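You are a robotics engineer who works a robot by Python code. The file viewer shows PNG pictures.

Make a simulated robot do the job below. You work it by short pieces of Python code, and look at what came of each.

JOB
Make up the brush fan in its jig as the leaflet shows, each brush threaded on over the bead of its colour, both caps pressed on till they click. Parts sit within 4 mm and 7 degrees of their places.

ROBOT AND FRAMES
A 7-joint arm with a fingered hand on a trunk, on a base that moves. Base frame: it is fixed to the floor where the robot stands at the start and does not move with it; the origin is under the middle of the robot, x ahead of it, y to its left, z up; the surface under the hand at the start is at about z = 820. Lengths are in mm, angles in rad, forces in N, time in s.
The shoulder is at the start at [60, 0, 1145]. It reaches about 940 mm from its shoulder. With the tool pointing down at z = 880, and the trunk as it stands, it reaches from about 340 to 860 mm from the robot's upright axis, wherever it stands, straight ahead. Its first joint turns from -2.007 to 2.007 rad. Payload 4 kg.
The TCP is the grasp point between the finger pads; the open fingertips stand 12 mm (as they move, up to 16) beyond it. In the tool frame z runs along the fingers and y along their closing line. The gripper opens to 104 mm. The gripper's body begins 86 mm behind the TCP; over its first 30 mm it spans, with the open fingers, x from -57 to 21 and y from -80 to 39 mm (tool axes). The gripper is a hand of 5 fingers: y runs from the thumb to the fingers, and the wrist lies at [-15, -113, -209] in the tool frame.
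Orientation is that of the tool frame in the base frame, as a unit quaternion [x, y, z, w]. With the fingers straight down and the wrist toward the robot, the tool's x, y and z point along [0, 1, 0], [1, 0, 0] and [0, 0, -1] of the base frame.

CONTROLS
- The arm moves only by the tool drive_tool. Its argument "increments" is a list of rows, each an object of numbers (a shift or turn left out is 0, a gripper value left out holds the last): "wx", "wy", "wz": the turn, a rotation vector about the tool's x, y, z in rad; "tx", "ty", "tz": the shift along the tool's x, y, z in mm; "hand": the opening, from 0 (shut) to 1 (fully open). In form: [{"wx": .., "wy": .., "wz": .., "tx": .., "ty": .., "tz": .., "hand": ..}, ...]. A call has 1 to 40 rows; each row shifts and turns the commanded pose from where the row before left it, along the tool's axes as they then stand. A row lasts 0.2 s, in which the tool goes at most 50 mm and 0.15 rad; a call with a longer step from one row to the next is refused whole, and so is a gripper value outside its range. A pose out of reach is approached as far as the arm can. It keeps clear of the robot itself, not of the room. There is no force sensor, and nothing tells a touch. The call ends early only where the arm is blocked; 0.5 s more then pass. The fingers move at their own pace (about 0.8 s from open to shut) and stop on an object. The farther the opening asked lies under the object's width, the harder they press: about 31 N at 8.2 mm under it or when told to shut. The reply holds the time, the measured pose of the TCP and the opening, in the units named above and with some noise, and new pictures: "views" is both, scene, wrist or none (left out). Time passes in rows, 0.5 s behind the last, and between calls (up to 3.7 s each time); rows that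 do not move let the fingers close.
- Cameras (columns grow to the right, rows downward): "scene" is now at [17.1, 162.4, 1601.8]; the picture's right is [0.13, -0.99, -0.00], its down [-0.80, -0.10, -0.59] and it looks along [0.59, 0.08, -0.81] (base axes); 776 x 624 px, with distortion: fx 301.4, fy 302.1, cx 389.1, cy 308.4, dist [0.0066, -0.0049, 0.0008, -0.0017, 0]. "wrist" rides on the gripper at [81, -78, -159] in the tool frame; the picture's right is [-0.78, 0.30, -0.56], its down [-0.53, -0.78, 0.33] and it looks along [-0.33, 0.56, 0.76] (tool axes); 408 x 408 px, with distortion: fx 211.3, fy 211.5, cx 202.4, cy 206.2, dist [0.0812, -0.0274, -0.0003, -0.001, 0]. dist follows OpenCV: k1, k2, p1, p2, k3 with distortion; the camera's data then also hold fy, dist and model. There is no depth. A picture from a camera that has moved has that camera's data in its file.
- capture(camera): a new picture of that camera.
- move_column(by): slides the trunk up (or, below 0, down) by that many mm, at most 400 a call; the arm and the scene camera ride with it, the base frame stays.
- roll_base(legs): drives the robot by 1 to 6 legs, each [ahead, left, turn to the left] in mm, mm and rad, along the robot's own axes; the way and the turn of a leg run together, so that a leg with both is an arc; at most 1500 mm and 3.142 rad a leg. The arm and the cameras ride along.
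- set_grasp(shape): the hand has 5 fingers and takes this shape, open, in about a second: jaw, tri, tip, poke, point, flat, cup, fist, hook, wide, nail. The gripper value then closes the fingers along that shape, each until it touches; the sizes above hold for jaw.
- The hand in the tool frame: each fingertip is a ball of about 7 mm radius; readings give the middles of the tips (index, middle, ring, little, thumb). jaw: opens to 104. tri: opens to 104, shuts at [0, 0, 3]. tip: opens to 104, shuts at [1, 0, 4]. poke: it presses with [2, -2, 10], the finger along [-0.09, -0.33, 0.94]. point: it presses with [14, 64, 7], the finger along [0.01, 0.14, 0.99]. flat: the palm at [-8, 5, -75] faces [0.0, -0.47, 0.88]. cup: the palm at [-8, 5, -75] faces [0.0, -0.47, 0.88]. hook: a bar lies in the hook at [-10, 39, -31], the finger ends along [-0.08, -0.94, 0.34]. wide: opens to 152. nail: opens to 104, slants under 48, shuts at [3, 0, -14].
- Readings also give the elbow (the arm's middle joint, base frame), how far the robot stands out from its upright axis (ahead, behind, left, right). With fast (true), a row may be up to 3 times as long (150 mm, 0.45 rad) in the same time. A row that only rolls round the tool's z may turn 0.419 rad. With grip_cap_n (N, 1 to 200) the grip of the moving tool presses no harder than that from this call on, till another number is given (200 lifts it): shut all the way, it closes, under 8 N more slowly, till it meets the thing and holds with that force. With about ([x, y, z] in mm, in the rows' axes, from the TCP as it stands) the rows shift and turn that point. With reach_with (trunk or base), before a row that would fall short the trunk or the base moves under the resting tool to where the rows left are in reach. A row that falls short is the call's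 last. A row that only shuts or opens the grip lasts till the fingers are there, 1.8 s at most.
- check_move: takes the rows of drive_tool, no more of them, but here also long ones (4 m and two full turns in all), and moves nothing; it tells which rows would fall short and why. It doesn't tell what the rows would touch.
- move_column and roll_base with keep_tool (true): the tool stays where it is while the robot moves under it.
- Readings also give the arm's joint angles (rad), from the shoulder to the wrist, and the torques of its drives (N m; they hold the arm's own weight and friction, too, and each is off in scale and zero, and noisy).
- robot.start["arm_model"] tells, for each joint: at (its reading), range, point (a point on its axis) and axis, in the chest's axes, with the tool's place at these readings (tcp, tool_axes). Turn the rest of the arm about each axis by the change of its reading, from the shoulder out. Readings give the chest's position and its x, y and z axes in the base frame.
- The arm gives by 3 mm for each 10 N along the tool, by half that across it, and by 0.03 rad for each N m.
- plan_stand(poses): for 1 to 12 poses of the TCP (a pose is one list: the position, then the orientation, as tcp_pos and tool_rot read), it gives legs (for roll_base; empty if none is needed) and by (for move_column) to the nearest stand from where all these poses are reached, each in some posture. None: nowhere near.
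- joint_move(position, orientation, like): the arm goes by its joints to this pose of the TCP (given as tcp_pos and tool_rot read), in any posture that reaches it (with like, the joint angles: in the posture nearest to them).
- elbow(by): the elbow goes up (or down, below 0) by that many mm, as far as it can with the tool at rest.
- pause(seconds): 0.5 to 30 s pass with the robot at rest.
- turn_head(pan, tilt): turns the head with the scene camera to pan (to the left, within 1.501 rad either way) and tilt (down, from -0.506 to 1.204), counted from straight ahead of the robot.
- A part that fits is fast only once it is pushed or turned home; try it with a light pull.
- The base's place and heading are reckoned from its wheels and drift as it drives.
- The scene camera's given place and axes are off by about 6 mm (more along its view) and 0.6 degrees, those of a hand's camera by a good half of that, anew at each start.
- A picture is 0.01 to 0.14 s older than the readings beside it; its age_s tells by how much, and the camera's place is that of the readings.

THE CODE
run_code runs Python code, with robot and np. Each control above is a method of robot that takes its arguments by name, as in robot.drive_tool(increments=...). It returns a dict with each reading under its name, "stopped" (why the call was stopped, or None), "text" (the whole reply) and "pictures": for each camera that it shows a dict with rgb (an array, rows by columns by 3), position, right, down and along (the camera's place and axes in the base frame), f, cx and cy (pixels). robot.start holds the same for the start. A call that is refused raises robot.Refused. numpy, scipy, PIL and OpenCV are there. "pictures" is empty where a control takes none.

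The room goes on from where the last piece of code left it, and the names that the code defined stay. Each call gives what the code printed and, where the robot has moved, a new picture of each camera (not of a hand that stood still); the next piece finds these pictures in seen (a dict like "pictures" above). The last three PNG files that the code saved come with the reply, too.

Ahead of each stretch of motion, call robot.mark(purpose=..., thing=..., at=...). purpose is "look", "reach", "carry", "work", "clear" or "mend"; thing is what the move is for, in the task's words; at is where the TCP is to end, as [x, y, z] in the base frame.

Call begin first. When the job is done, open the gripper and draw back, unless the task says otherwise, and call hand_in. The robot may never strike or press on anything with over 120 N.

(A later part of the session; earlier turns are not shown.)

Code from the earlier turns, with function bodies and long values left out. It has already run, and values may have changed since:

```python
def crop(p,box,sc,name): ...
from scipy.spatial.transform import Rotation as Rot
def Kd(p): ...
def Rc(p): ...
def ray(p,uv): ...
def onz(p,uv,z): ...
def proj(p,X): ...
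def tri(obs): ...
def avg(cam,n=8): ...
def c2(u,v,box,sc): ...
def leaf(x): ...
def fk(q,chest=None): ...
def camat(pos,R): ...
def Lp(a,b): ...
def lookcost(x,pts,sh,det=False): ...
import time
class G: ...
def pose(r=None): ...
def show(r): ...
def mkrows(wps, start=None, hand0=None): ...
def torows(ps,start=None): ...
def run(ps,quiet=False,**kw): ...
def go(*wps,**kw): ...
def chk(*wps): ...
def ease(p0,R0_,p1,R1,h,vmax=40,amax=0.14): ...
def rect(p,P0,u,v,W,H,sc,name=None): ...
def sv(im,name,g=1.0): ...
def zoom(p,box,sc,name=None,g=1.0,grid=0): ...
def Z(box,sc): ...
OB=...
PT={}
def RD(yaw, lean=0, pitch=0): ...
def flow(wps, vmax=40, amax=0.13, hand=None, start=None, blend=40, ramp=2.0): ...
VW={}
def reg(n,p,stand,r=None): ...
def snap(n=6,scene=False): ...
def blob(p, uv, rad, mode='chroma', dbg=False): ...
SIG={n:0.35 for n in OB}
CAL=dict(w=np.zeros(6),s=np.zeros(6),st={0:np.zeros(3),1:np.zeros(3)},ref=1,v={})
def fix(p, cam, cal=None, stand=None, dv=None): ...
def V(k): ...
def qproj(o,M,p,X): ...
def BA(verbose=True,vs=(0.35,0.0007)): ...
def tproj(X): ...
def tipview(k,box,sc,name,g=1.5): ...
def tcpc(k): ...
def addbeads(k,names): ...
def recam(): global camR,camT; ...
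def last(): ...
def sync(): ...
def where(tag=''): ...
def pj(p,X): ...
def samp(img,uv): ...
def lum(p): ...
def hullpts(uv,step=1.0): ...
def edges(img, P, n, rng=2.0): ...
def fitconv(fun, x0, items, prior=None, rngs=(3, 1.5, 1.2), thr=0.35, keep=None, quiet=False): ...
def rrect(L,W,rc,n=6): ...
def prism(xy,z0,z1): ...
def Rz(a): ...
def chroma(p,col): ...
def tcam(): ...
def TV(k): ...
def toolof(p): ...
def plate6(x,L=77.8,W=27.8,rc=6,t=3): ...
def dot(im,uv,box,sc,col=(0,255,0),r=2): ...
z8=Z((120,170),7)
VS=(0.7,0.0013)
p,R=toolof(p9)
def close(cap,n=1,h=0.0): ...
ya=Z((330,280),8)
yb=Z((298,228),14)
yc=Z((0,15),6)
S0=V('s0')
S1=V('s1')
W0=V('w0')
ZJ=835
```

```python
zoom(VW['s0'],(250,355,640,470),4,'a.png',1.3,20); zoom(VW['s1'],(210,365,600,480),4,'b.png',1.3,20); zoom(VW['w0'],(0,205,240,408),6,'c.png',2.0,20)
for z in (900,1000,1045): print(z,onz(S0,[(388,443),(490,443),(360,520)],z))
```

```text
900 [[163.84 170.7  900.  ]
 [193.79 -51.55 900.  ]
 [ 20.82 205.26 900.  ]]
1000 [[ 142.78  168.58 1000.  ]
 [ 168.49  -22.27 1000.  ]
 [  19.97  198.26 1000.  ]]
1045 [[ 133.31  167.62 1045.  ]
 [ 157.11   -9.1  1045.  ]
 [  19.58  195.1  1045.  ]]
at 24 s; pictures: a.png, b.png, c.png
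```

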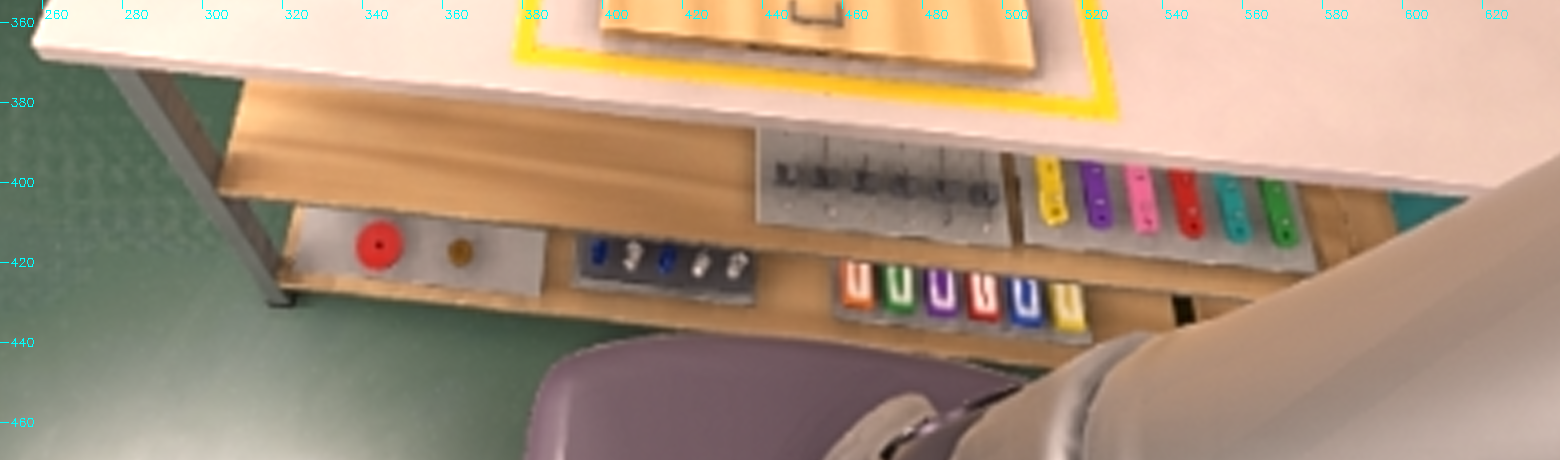

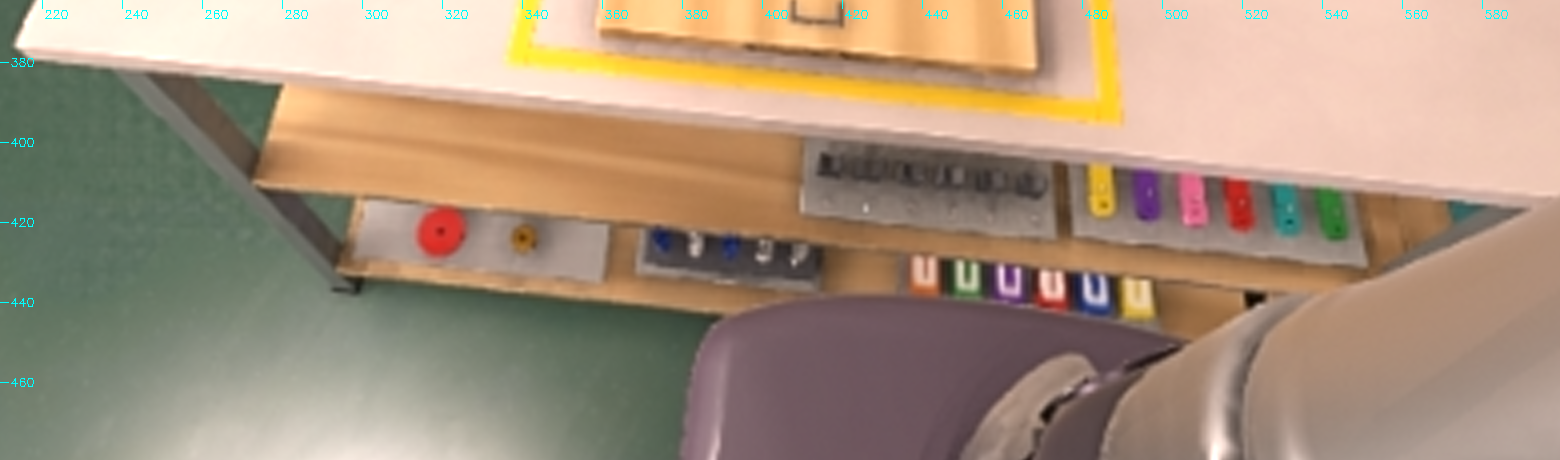

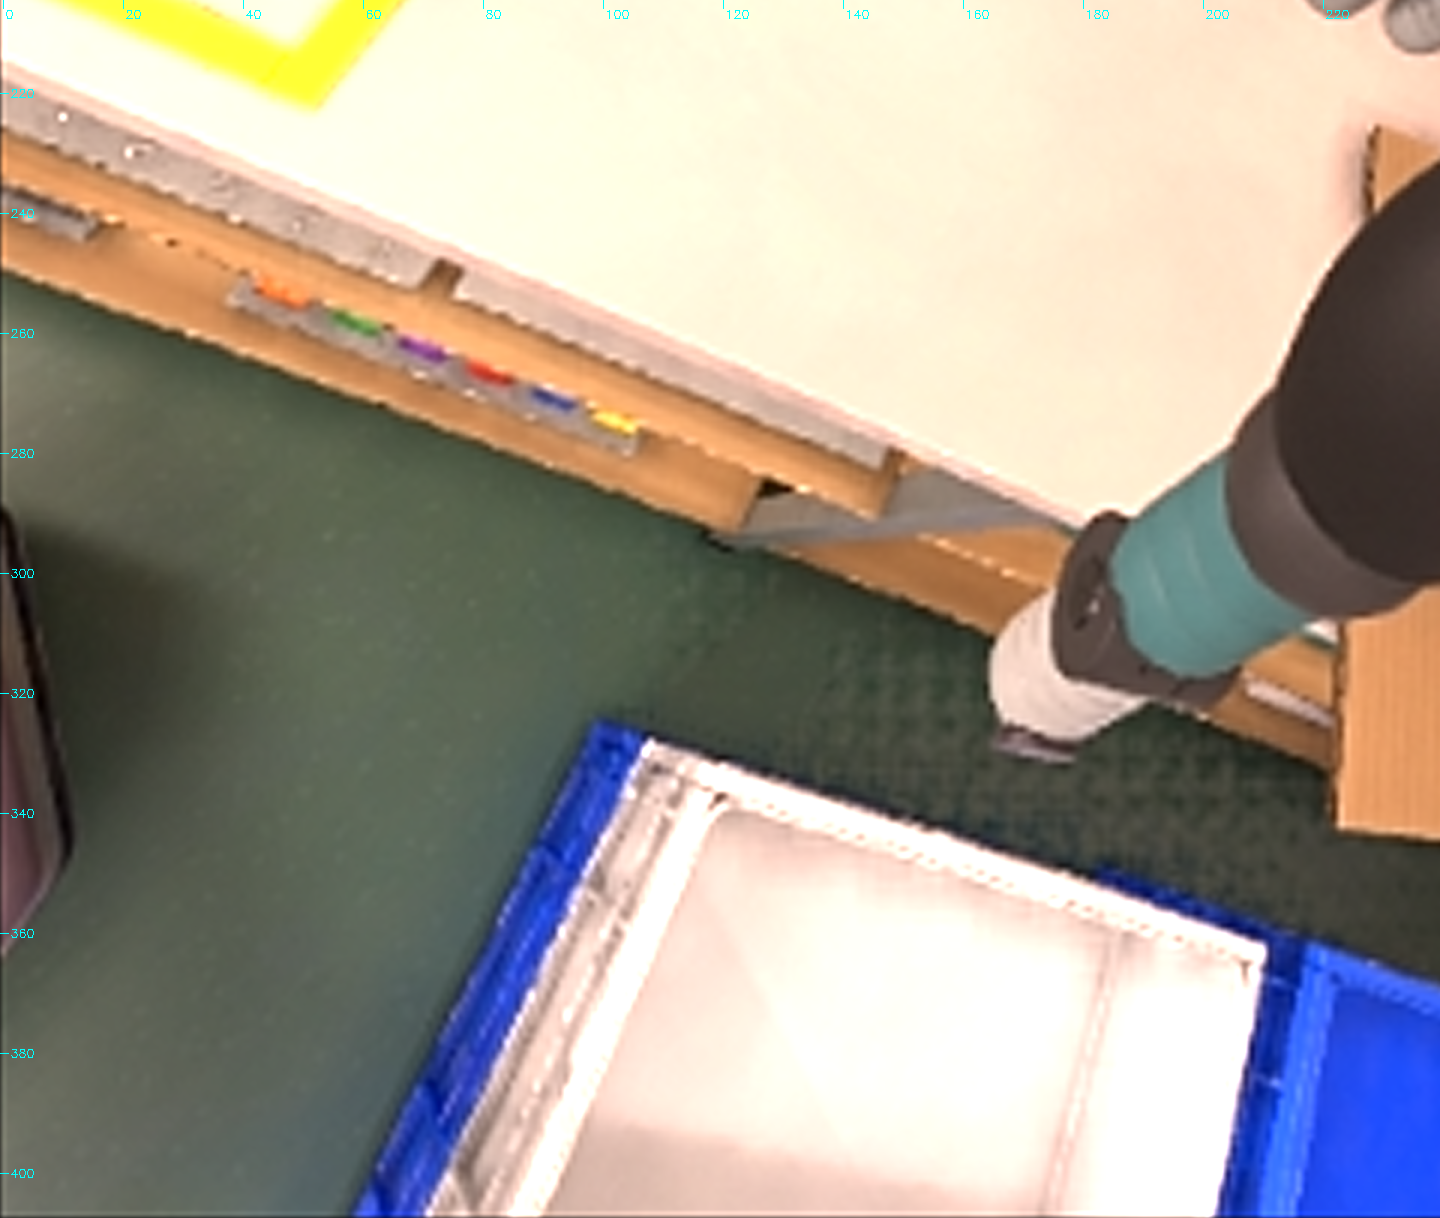

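```python
ua=Z((250,355),4);ub=Z((210,365),4);uc=Z((0,205),6)
print('low tray L',tri([(S0,ua(832,322)),(W0,uc(225,300))]));print('low tray R',tri([(S0,ua(1090,343)),(W0,uc(632,455))]))
print('mid tray R',tri([(S0,ua(1317,272)),(S1,ub(1368,268)),(W0,uc(880,470))]))
X=tri([(S0,ua(832,322)),(W0,uc(225,300))])[0]; zl=X[2]-4
print('low edge',onz(W0,[uc(0,265),uc(400,410),uc(738,530)],zl),onz(S0,[ua(277,287),ua(700,328),ua(1060,367)],zl))
zm=tri([(S0,ua(1317,272)),(S1,ub(1368,268)),(W0,uc(880,470))])[0][2]-4
print('mid edge',onz(W0,[uc(0,188),uc(875,515)],zm),onz(S0,[ua(218,193),ua(700,238),ua(1260,297)],zm))
print('leg',onz(W0,[uc(720,545)],0),onz(S0,[ua(280,305)],0))
W1=V('w1'); print('crate',tri([(W0,uc(595,718)),(W1,(71.5,326.5))]), tri([(W0,uc(715,797)),(W1,(81,336))]))
```

```text
low tray L (array([ 413.13, -133.35,  102.77]), [array([-0.25, -0.72]), array([-0.2 ,  0.78])])
low tray R (array([ 425.06, -433.15,  110.48]), [array([0.04, 0.07]), array([ 0.  , -0.07])])
mid tray R (array([ 426.5 , -524.06,  441.58]), [array([0.03, 0.33]), array([ 0.04, -0.34]), array([-0.06, -0.02])])
low edge [[ 384.8   -13.48   98.77]
 [ 393.8  -270.48   98.77]
 [ 406.75 -541.39   98.77]] [[ 362.23  526.49   98.77]
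 [ 383.38   19.82   98.77]
 [ 397.04 -399.46   98.77]]
mid edge [[ 379.53  -59.37  437.58]
 [ 402.43 -534.98  437.58]] [[ 361.9   523.45  437.58]
 [ 381.57   55.5   437.58]
 [ 398.38 -467.93  437.58]]
leg [ 402.77 -556.66    0.  ] [364.2  541.12   0.  ]
crate (array([ 258.18, -531.85,   -9.15]), [array([ 0.06, -0.32]), array([-0.08,  0.34])]) (array([ 251.27, -515.84,  434.91]), [array([ 0.76, -3.2 ]), array([-1.12,  3.48])])
at 24 s; pictures: none, as the robot has not moved
```

```python
robot.mark(purpose='carry',thing='post plate',at=[456,21,911])
p0=G.cp.copy()
r=run(flow([(p0+[0,0,60],G.cR),((700,-265,1005),RD(0.2))],vmax=25,blend=25)); print(r['fingertips'])
snap(); 
T=TV(last())
def Tplate(x): return plate6(x)@np.array([[0,1,0],[1,0,0],[0,0,-1.]]).T   # x given in a level frame: (tool y, tool x, -tool z)
xh=fitconv(lambda x,j:[Tplate(x)],[-2.3,-.5,-70.8,0,0,0],[(T,[-lum(T)])],prior=np.array([3,3,1,.05,.05,.1])); print(xh)
zoom(T,(120,170,260,330),7,'a.png',1.5,10);
```

```text
t 26.4 stop None tcp [699.7, -265.7, 1004.8] gap 48.7 q [0.403, 0.717, 0.033, 1.442, 0.675, 0.52, -1.098] tq [-0.59, -28.45, 0.32, -6.29, 0.32, -0.27, 0.09]
   meas-cmd [-0.3 -0.7 -0.2] rot [ 1.55 -1.27 -0.24] mrad; chest [47.3, -110.1, 1145.7]
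[[-0.8, 30.3, 4.0], [-8.5, -2.3, -59.4], [-25.0, -4.9, -64.1], [-36.7, -5.8, -70.8], [0.2, -35.0, 3.1]]
view w11
fit n 177 med px 0.11
[ -2.7   -1.85 -70.79   0.02   0.02  -0.01]
at 26 s; pictures: scene, wrist, a.png
```

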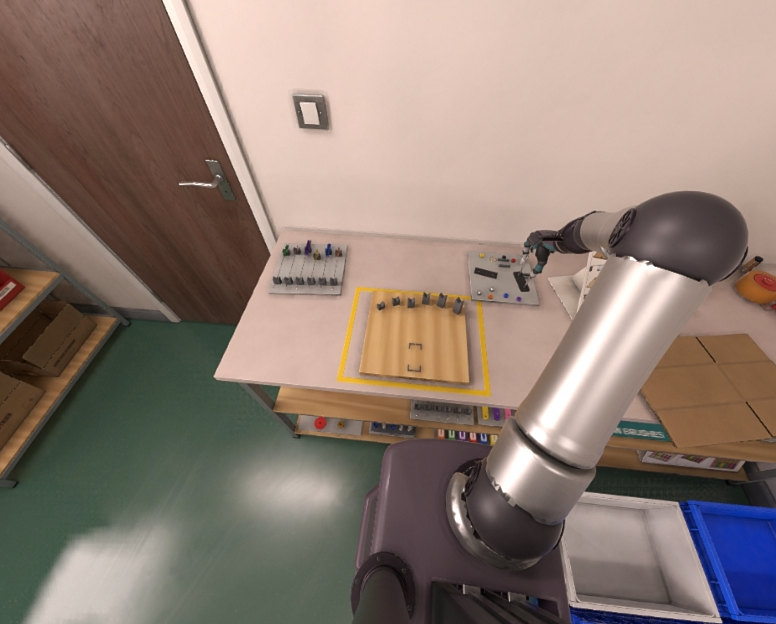

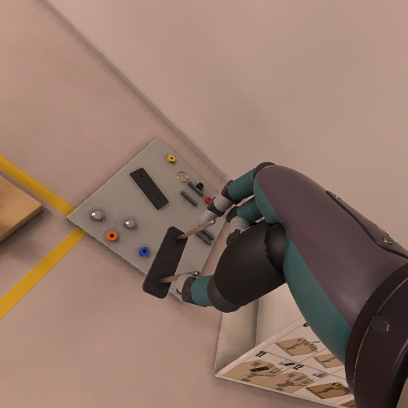

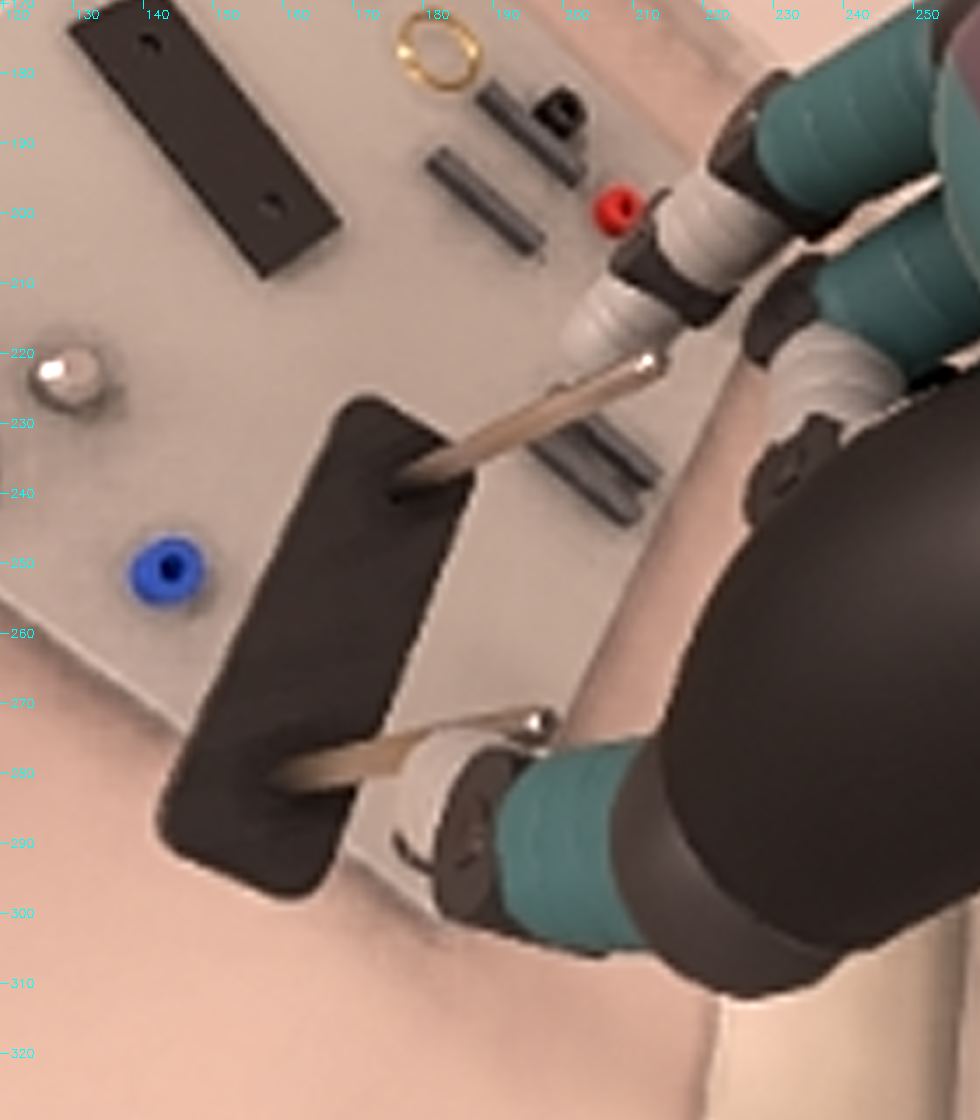

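```python
addbeads('w11',['yellow','blue','orange'])
OB['tpC']['w11']=z8(262,282);OB['tpD']['w11']=z8(345,223);OB['holeR']['w11']=z8(274,206);OB['holeL']['w11']=z8(150,44);OB['black']['w11']=z8(560,113);OB['ring']['w11']=z8(438,51);OB['cap2']['w11']=z8(72,380)
r=robot.roll_base(legs=[[35,150,0]]); G.last=r; print(r['text'])
G.stand=2; CAL['st'][2]=np.zeros(3); G.cp,G.cR=pose(r)
snap(scene=True)
chk(((456,21,965),RD(0.035)),((456,21,911),RD(0.035)))
```

```text
yellow [ 0.38 -0.09]; blue [ 0.42 -0.16]; orange [ 0.77 -0.13]; 
clock: 27.6
tcp_pos: [736.2, -111.0, 1005.0]
tool_rot: [0.633, 0.774, -0.002, 0.001]
finger_gap: 48.4
shape: tip
fingertips: [[-0.8, 30.3, 4.0], [-8.5, -2.3, -59.4], [-25.0, -4.9, -64.1], [-36.7, -5.8, -70.8], [0.2, -35.0, 3.1]]
joint angles: [0.405, 0.717, 0.033, 1.44, 0.674, 0.524, -1.1]
joint torques: [2.2, -27.85, 0.19, -6.42, 0.47, -0.35, -0.01]
elbow: [354.0, -48.1, 1409.5]
trunk travel left (down, up): [-726.0, 264.0]
robot x, y, heading: [86.2, 44.0, -0.001]
stands out: [706.0, 276.0, 277.0, 276.0]
chest position: [84.5, 46.4, 1145.1]
chest axes: [[1.0, 0.002, -0.0028], [-0.002, 1.0, -0.0038], [0.0028, 0.0038, 1.0]]
head pan, tilt: [0.131, 0.937]
view w12
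every row is in reach
fingertips at the last pose, as now bent (base frame): [[486.0, 20.0, 907.0], [454.0, 10.0, 969.0], [451.0, -7.0, 975.0], [452.0, -19.0, 981.0], [421.0, 18.0, 907.0]]
at 28 s; pictures: scene, wrist
```

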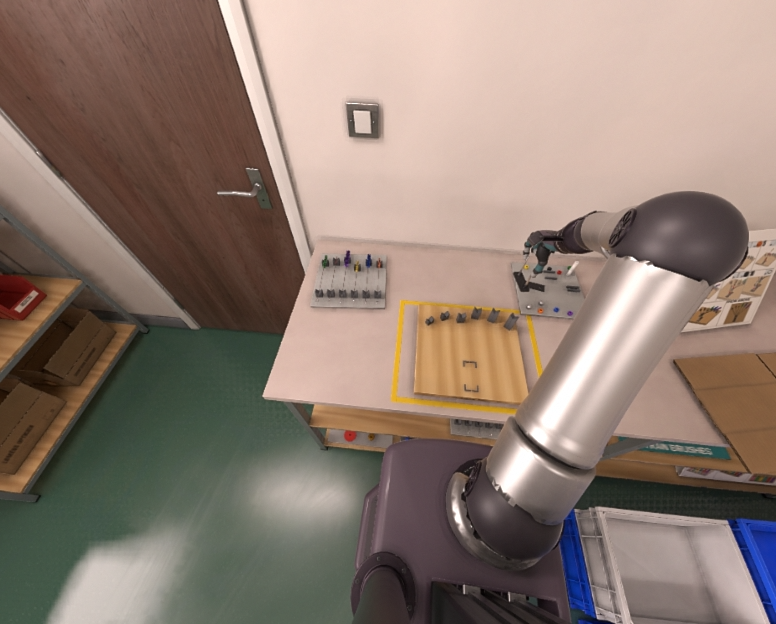

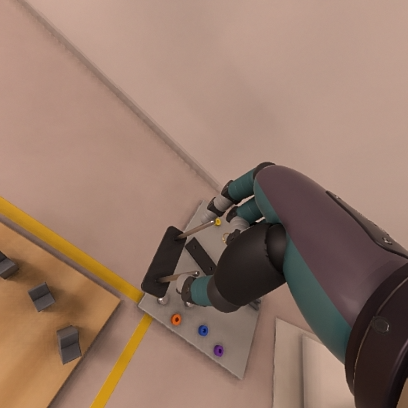

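```python
r=run(flow([((540,-5,1005),RD(0.08)),((458,23,968),RD(0.04))],vmax=35)); print(r['fingertips'])
snap(scene=True); zoom(VW[last()],(0,100,260,400),4.5,'a.png',1.4,20);
```

```text
t 31.6 stop None tcp [458.9, 20.0, 967.4] gap 48.1 q [1.41, 0.494, 1.314, 2.525, 1.016, -0.332, -1.412] tq [-0.56, -9.3, 1.87, -3.22, -0.36, -0.17, 0.11]
   meas-cmd [ 0.9 -3.  -0.6] rot [2.71 5.71 5.25] mrad; chest [81.5, 42.8, 1145.4]
[[-0.8, 30.3, 4.0], [-8.5, -2.3, -59.4], [-25.0, -4.9, -64.1], [-36.7, -5.8, -70.8], [0.2, -35.0, 3.1]]
view w13
at 32 s; pictures: scene, wrist, a.png
```

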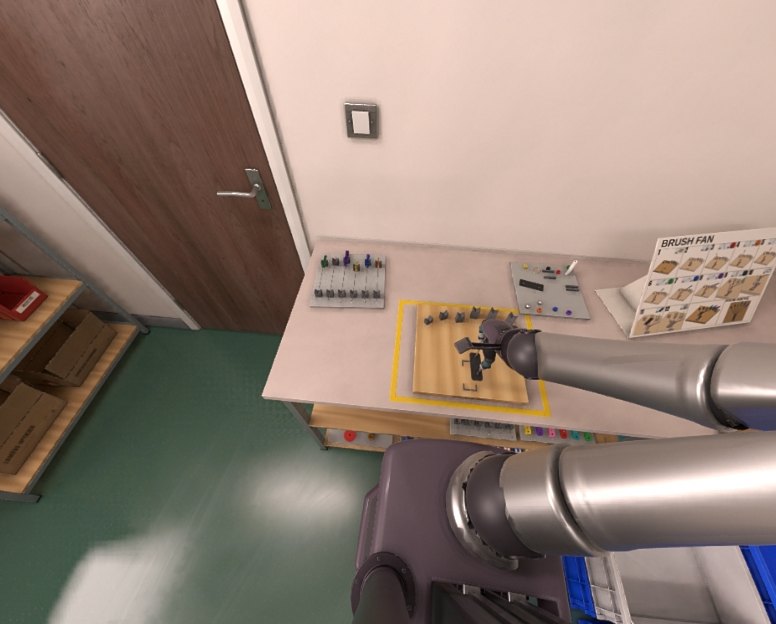

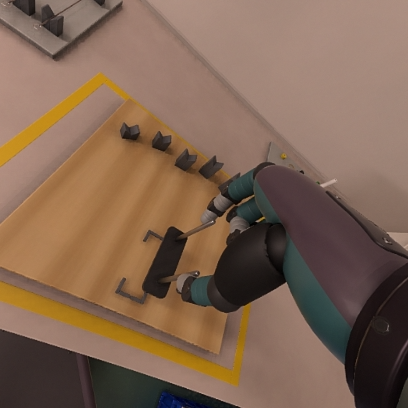

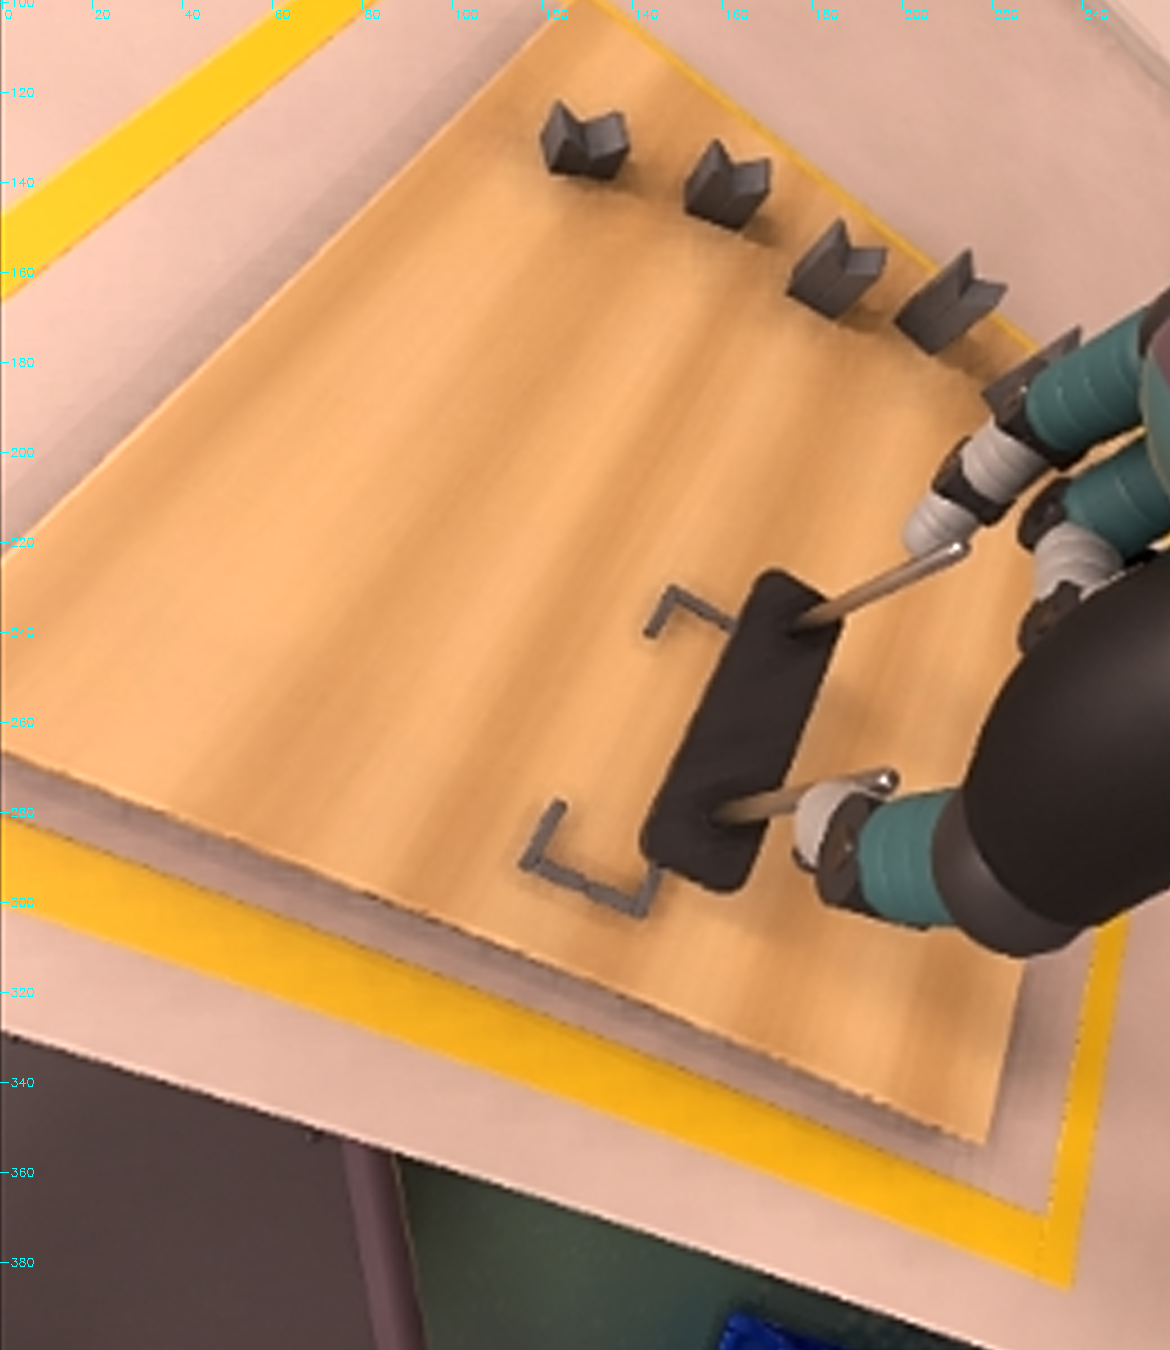

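```python
zoom(VW['w13'],(90,60,250,200),8,'a.png',1.6,10)
a=zoom(VW['w12'],(0,240,170,408),7,None,1.7,10); sv(a,'b.png')
a=zoom(VW['w13'],(105,215,185,315),11,None,1.5,10); b=zoom(VW['w13'],(205,320,255,420),11,None,1.5,10); sv(np.hstack([a,b]),'c.png')
```

```text
at 32 s; pictures: a.png, b.png, c.png
```

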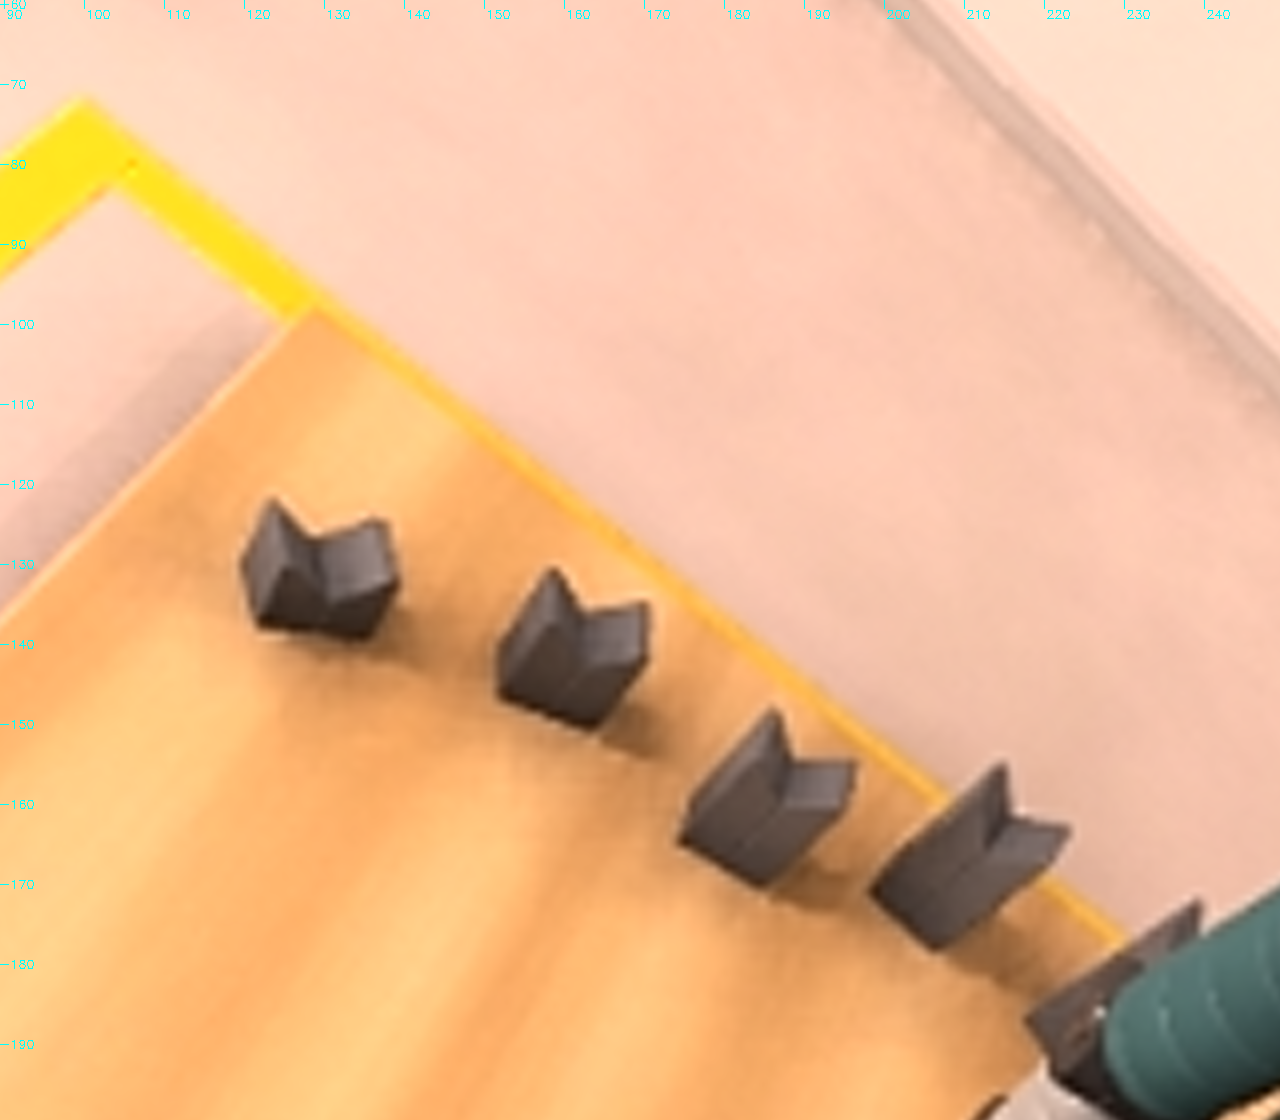

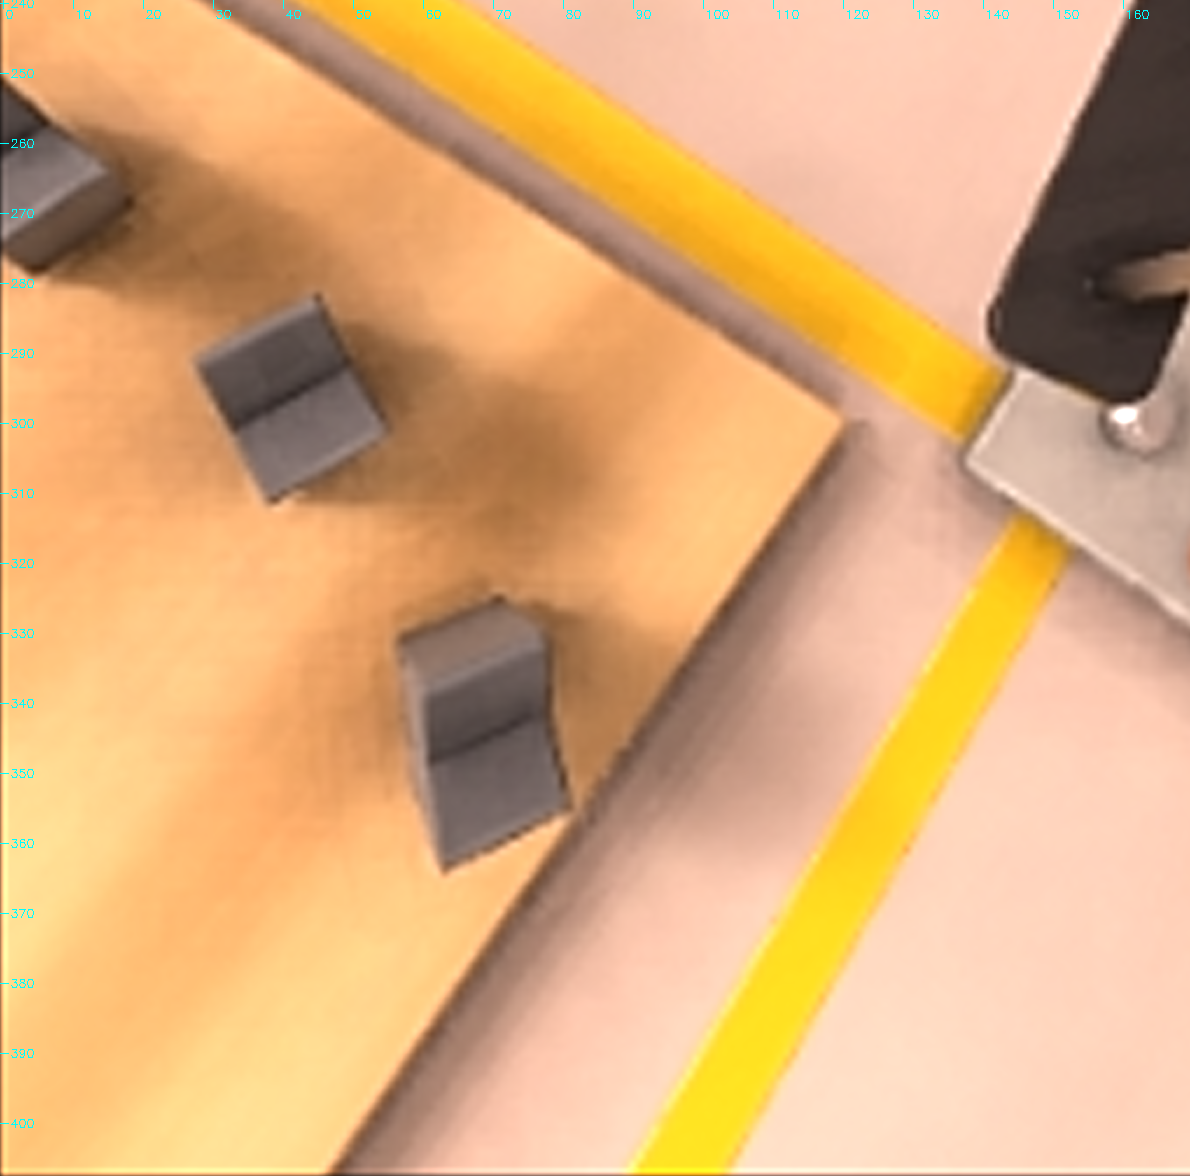

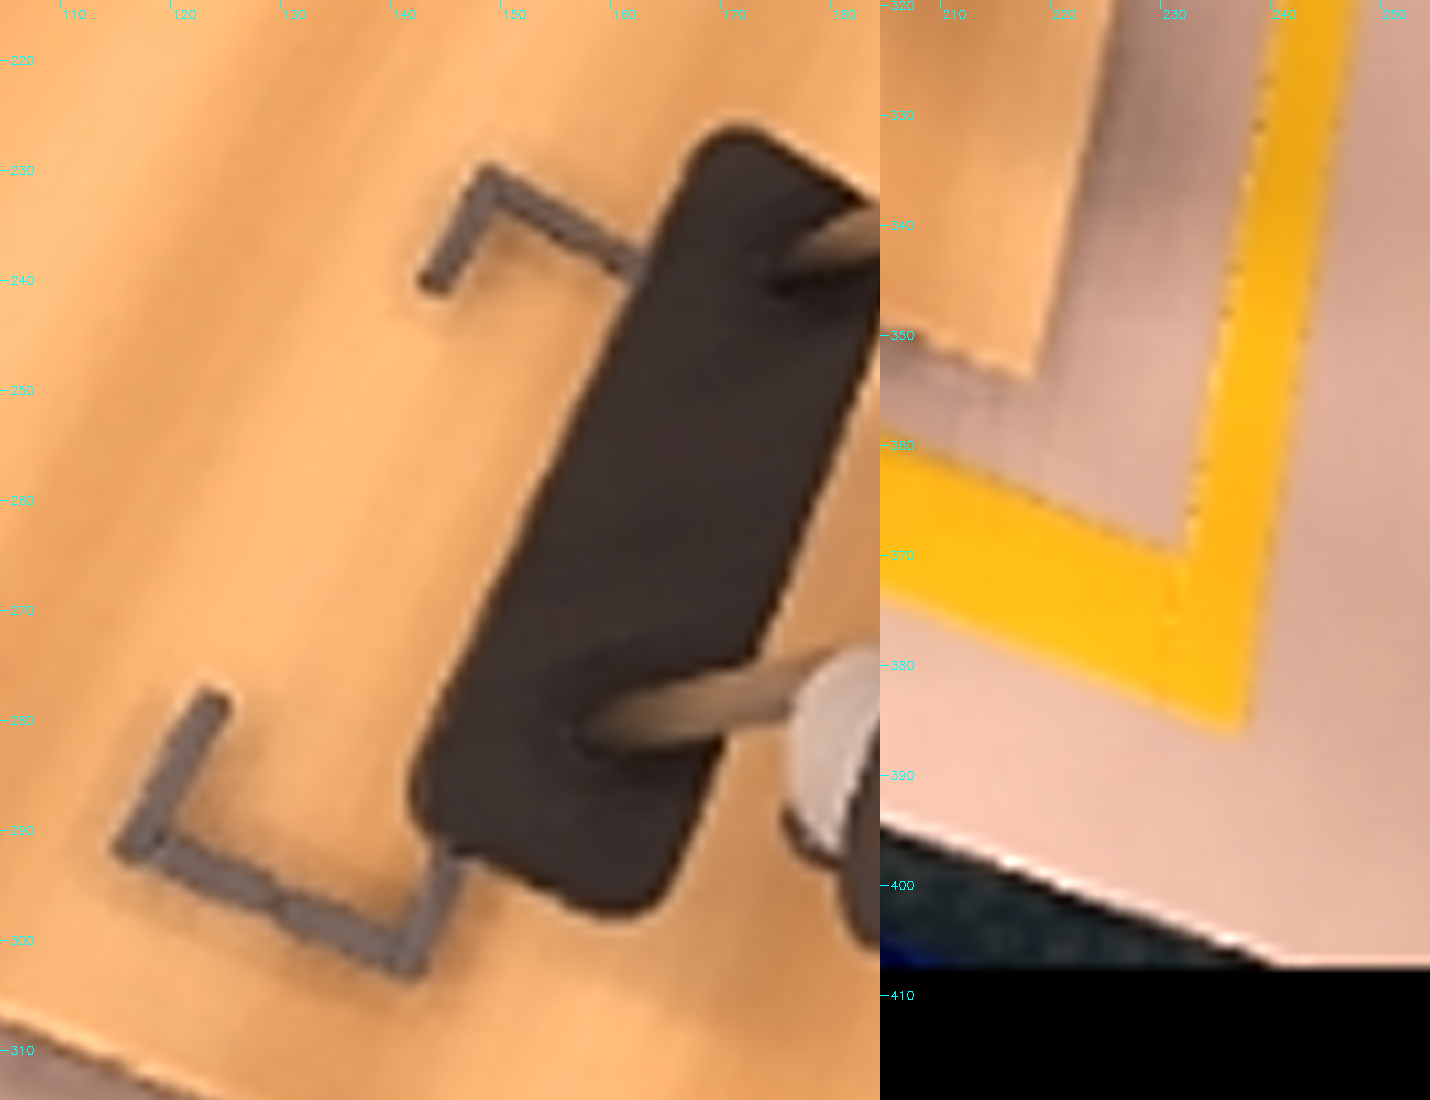

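```python
da=Z((90,60),8);db=Z((0,240),7);dc=Z((105,215),11);dd=Z((205,320),11)
NEW=dict(
tFLo=dict(w13=da(83,94),s1=ya(212,52)),tFLi=dict(w13=da(115,186),s1=ya(240,88)),jigFL=dict(w13=da(312,307),s1=ya(345,85)),
jigNR=dict(w13=dd(151,381),w0=yc(148,1060),s1=ya(1113,815)),jigFR=dict(w0=yc(653,531),w12=db(848,420)),
tNRi=dict(w13=dd(303,551),w0=yc(287,1186),s1=ya(1237,883)),tNRo=dict(w13=dd(364,740),w0=yc(316,1251),s1=ya(1285,925)),
nFL=dict(w13=dc(490,190),s1=ya(638,510)),nNL=dict(w13=dc(137,838),s1=ya(625,718)),nNR=dict(w13=dc(408,960),s1=ya(724,726)),
r3fL=dict(w13=da(676,842),w0=yc(32,243)),r3fR=dict(w13=da(765,891),w0=yc(112,285)),r3tRn=dict(w13=da(850,800),w0=yc(103,172)),r3tRf=dict(w13=da(857,762),w0=yc(124,170)),r3tLf=dict(w13=da(774,706),w0=yc(44,121)),
r4fL=dict(w13=da(868,890),w0=yc(219,317)),r4fR=dict(w13=da(935,953),w0=yc(285,358)),r4tRf=dict(w13=da(1072,828),w0=yc(311,240)),r4tLf=dict(w13=da(1003,760),w0=yc(250,188)),
r5fL=dict(w13=da(1025,1018),w0=yc(366,420)),r5tLf=dict(w13=da(1199,899),w0=yc(410,294),w12=db(317,293)),r5tLn=dict(w0=yc(372,298),w12=db(193,358)),r5tRn=dict(w0=yc(418,349),w12=db(270,504)),r5tRf=dict(w0=yc(453,347),w12=db(390,432)),
r6tLn=dict(w0=yc(496,414),w12=db(425,690)),r6tLf=dict(w0=yc(538,413),w12=db(545,637)),r6tRn=dict(w0=yc(522,464),w12=db(443,873)),r6tRf=dict(w0=yc(563,463),w12=db(572,808)))
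def addnew(NEW,sig=.45):
    for n,o in NEW.items():
        OB.setdefault(n,{}).update(o); SIG.setdefault(n,sig)
        if n not in PT: PT[n]=tri([(V(k),uv) for k,uv in OB[n].items()])[0]
addnew(NEW); OB['trayNL']['w12']=db(965,463)
addbeads('w12',['blue','purple','orange']); addbeads('s13',['yellow','red','blue','purple','orange']); addbeads('w13',['yellow'])
recam(); t0=time.time(); BA(False,vs=VS); print(time.time()-t0)
for n in NEW: print(n,PT[n])
p=V('w13'); print(onz(p,[dc(490,190),dc(137,838),dc(408,960)],PT['jigNR'][2]+2))
```

```text
blue [-0.79 -1.59]; purple [-0.74 -1.55]; orange [-0.76 -1.69]; 
yellow [-0.42 -0.3 ]; red [-0.63 -0.21]; blue [-0.47 -0.44]; purple [-0.57 -0.41]; orange [-0.47 -0.27]; 
yellow [ 0.11 -1.26]; 
[  81.83  -78.85 -158.7 ] [0.93 0.79 0.39] [[-0.78 -0.53 -0.33]
 [ 0.3  -0.78  0.56]
 [-0.56  0.33  0.76]]
w [ 0.25  1.35  3.41 -1.95  1.14  6.48] sd [0.45 0.51 1.05 1.53 1.67 2.04]
s [ 6.11 -1.83 -8.1  -6.38  6.2  -4.54] {0: array([ 0.82, -1.19,  1.36]), 1: array([0., 0., 0.]), 2: array([-0.23, -1.88, -1.3 ])}
s0 rms 0.04 dv [ 0.05 -0.14 -0.   -0.32  0.13 -0.31] []
s1 rms 0.23 dv [ 0.   -0.15  0.09 -0.34 -0.03  0.08] []
s13 rms 0.06 dv [-0.04  0.19 -0.03  0.46  0.03  0.23] []
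w0 rms 0.21 dv [-0.03  0.11  0.09 -0.05 -0.09  0.34] [('r3tRn', array([-0.5,  1. ]))]
w1 rms 0.19 dv [ 0.31 -0.24  0.25 -0.03  0.1  -1.44] []
w11 rms 0.19 dv [-0.33  0.29  0.1   0.18  0.31 -0.1 ] []
w12 rms 0.08 dv [-0.03 -0.57 -0.52 -0.08  0.19  0.36] []
w13 rms 0.21 dv [ 0.07  0.31 -0.36  0.58  0.9   0.07] []
w2 rms 0.17 dv [-0.04  0.02  0.18  0.45 -0.22 -0.28] []
w4 rms 0.14 dv [-0.65 -0.14 -0.28 -0.38  0.97 -0.16] []
w5 rms 0.15 dv [-0.28  0.18  0.43 -0.12 -0.47  1.92] []
w6 rms 0.10 dv [ 0.57  0.6   0.81  0.46 -0.94 -0.51] []
w7 rms 0.12 dv [ 0.23  0.48  0.48  0.5  -0.41 -0.27] []
w8 rms 0.13 dv [-0.15 -0.08 -0.79 -0.08  0.15 -0.77] []
w9 rms 0.13 dv [ 0.31 -1.02 -0.45 -0.66 -0.7   0.89] []
5.673295259475708
tFLo [707.63 240.42 816.71]
tFLi [689.91 223.14 818.74]
jigFL [681.34 177.44 837.07]
jigNR [ 401.19 -130.11  840.72]
jigFR [ 689.71 -120.35  839.63]
tNRi [ 392.45 -174.63  822.47]
tNRo [ 377.99 -191.51  822.29]
nFL [493.22  38.81 847.46]
nNL [413.63  35.95 843.93]
nNR [414.56   2.88 843.94]
r3fL [623.66  57.21 840.03]
r3fR [627.02  35.53 841.77]
r3tRn [628.91  37.09 879.55]
r3tRf [640.83  38.79 875.86]
r3tLf [637.26  59.35 876.26]
r4fL [646.48  14.46 840.31]
r4fR [645.48  -6.87 841.19]
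r4tRf [657.24  -7.78 885.64]
r4tLf [659.97  13.07 885.03]
r5fL [646.23 -34.64 840.8 ]
r5tLf [658.49 -38.69 892.85]
r5tLn [646.01 -33.64 892.49]
r5tRn [637.95 -53.42 894.85]
r5tRf [650.43 -58.13 893.46]
r6tLn [630.96 -83.21 900.25]
r6tLf [641.42 -90.84 901.94]
r6tRn [618.   -99.12 901.99]
r6tRf [ 629.01 -107.07  903.28]
[[495.28  37.81 842.72]
 [413.79  35.69 842.72]
 [414.64   2.64 842.72]]
at 32 s; pictures: none, as the robot has not moved
```

```python
ZJ=840.5; JY=0.032; NC=np.array([454.9,20.4,ZJ])
LV=np.array([[0,1,0],[1,0,0],[0,0,-1.]])
def heldplate(k,x0):
    T=TV(k)
    return fitconv(lambda x,j:[Tplate([x[0],x[1],x[2],(-0.6-x[1])/-67*1,(-2.35-x[0])/67,x[3]])],x0,[(T,[-lum(T)])],prior=np.array([3,3,.7,.1]))
xh=heldplate('w13',[-2.7,-1.85,-70.8,-.01]); print(xh,xh[3]*1000)
def plateT(x):
    Rl=Rz(x[3])@Rot.from_rotvec([(-0.6-x[1])/-67,(-2.35-x[0])/67,0]).as_matrix(); return LV@x[:3],LV@Rl
tp,Rp=plateT(xh); print('post tips px',tproj([tp+Rp@[s*25,0,77.8] for s in(-1,1)]),z8(536,721),z8(648,362))
def toolfor(Pw,Rw,tp,Rp):
    R=Rw@Rp.T; return np.array(Pw)-R@tp,R
G.cp,G.cR=toolof(V('w13'))
pt,Rt=toolfor(NC+[0,0,9],Rz(JY),tp,Rp); print(pt)
r=run(flow([(pt,Rt)],vmax=16))
snap(scene=True); zoom(VW[last()],(110,205,230,325),10,'a.png',1.5,10);
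```

```text
fit n 174 med px 0.20
[ -2.66  -1.62 -71.55  -0.01] -8.352282368887462
post tips px [[194.71 272.93]
 [211.65 221.4 ]] [196.14 272.57] [212.14 221.29]
[457.2   21.03 921.08]
t 32.9 stop None tcp [455.8, 23.8, 921.5] gap 48.1 q [1.283, 0.829, 1.169, 2.548, 0.74, -0.628, -1.328] tq [-0.56, -14.04, 2.84, -0.83, -0.6, -0.23, 0.08]
   meas-cmd [-1.4   2.77  0.42] rot [-1.01 -4.06 -3.61] mrad; chest [81.6, 41.9, 1145.3]
view w14
at 33 s; pictures: scene, wrist, a.png
```

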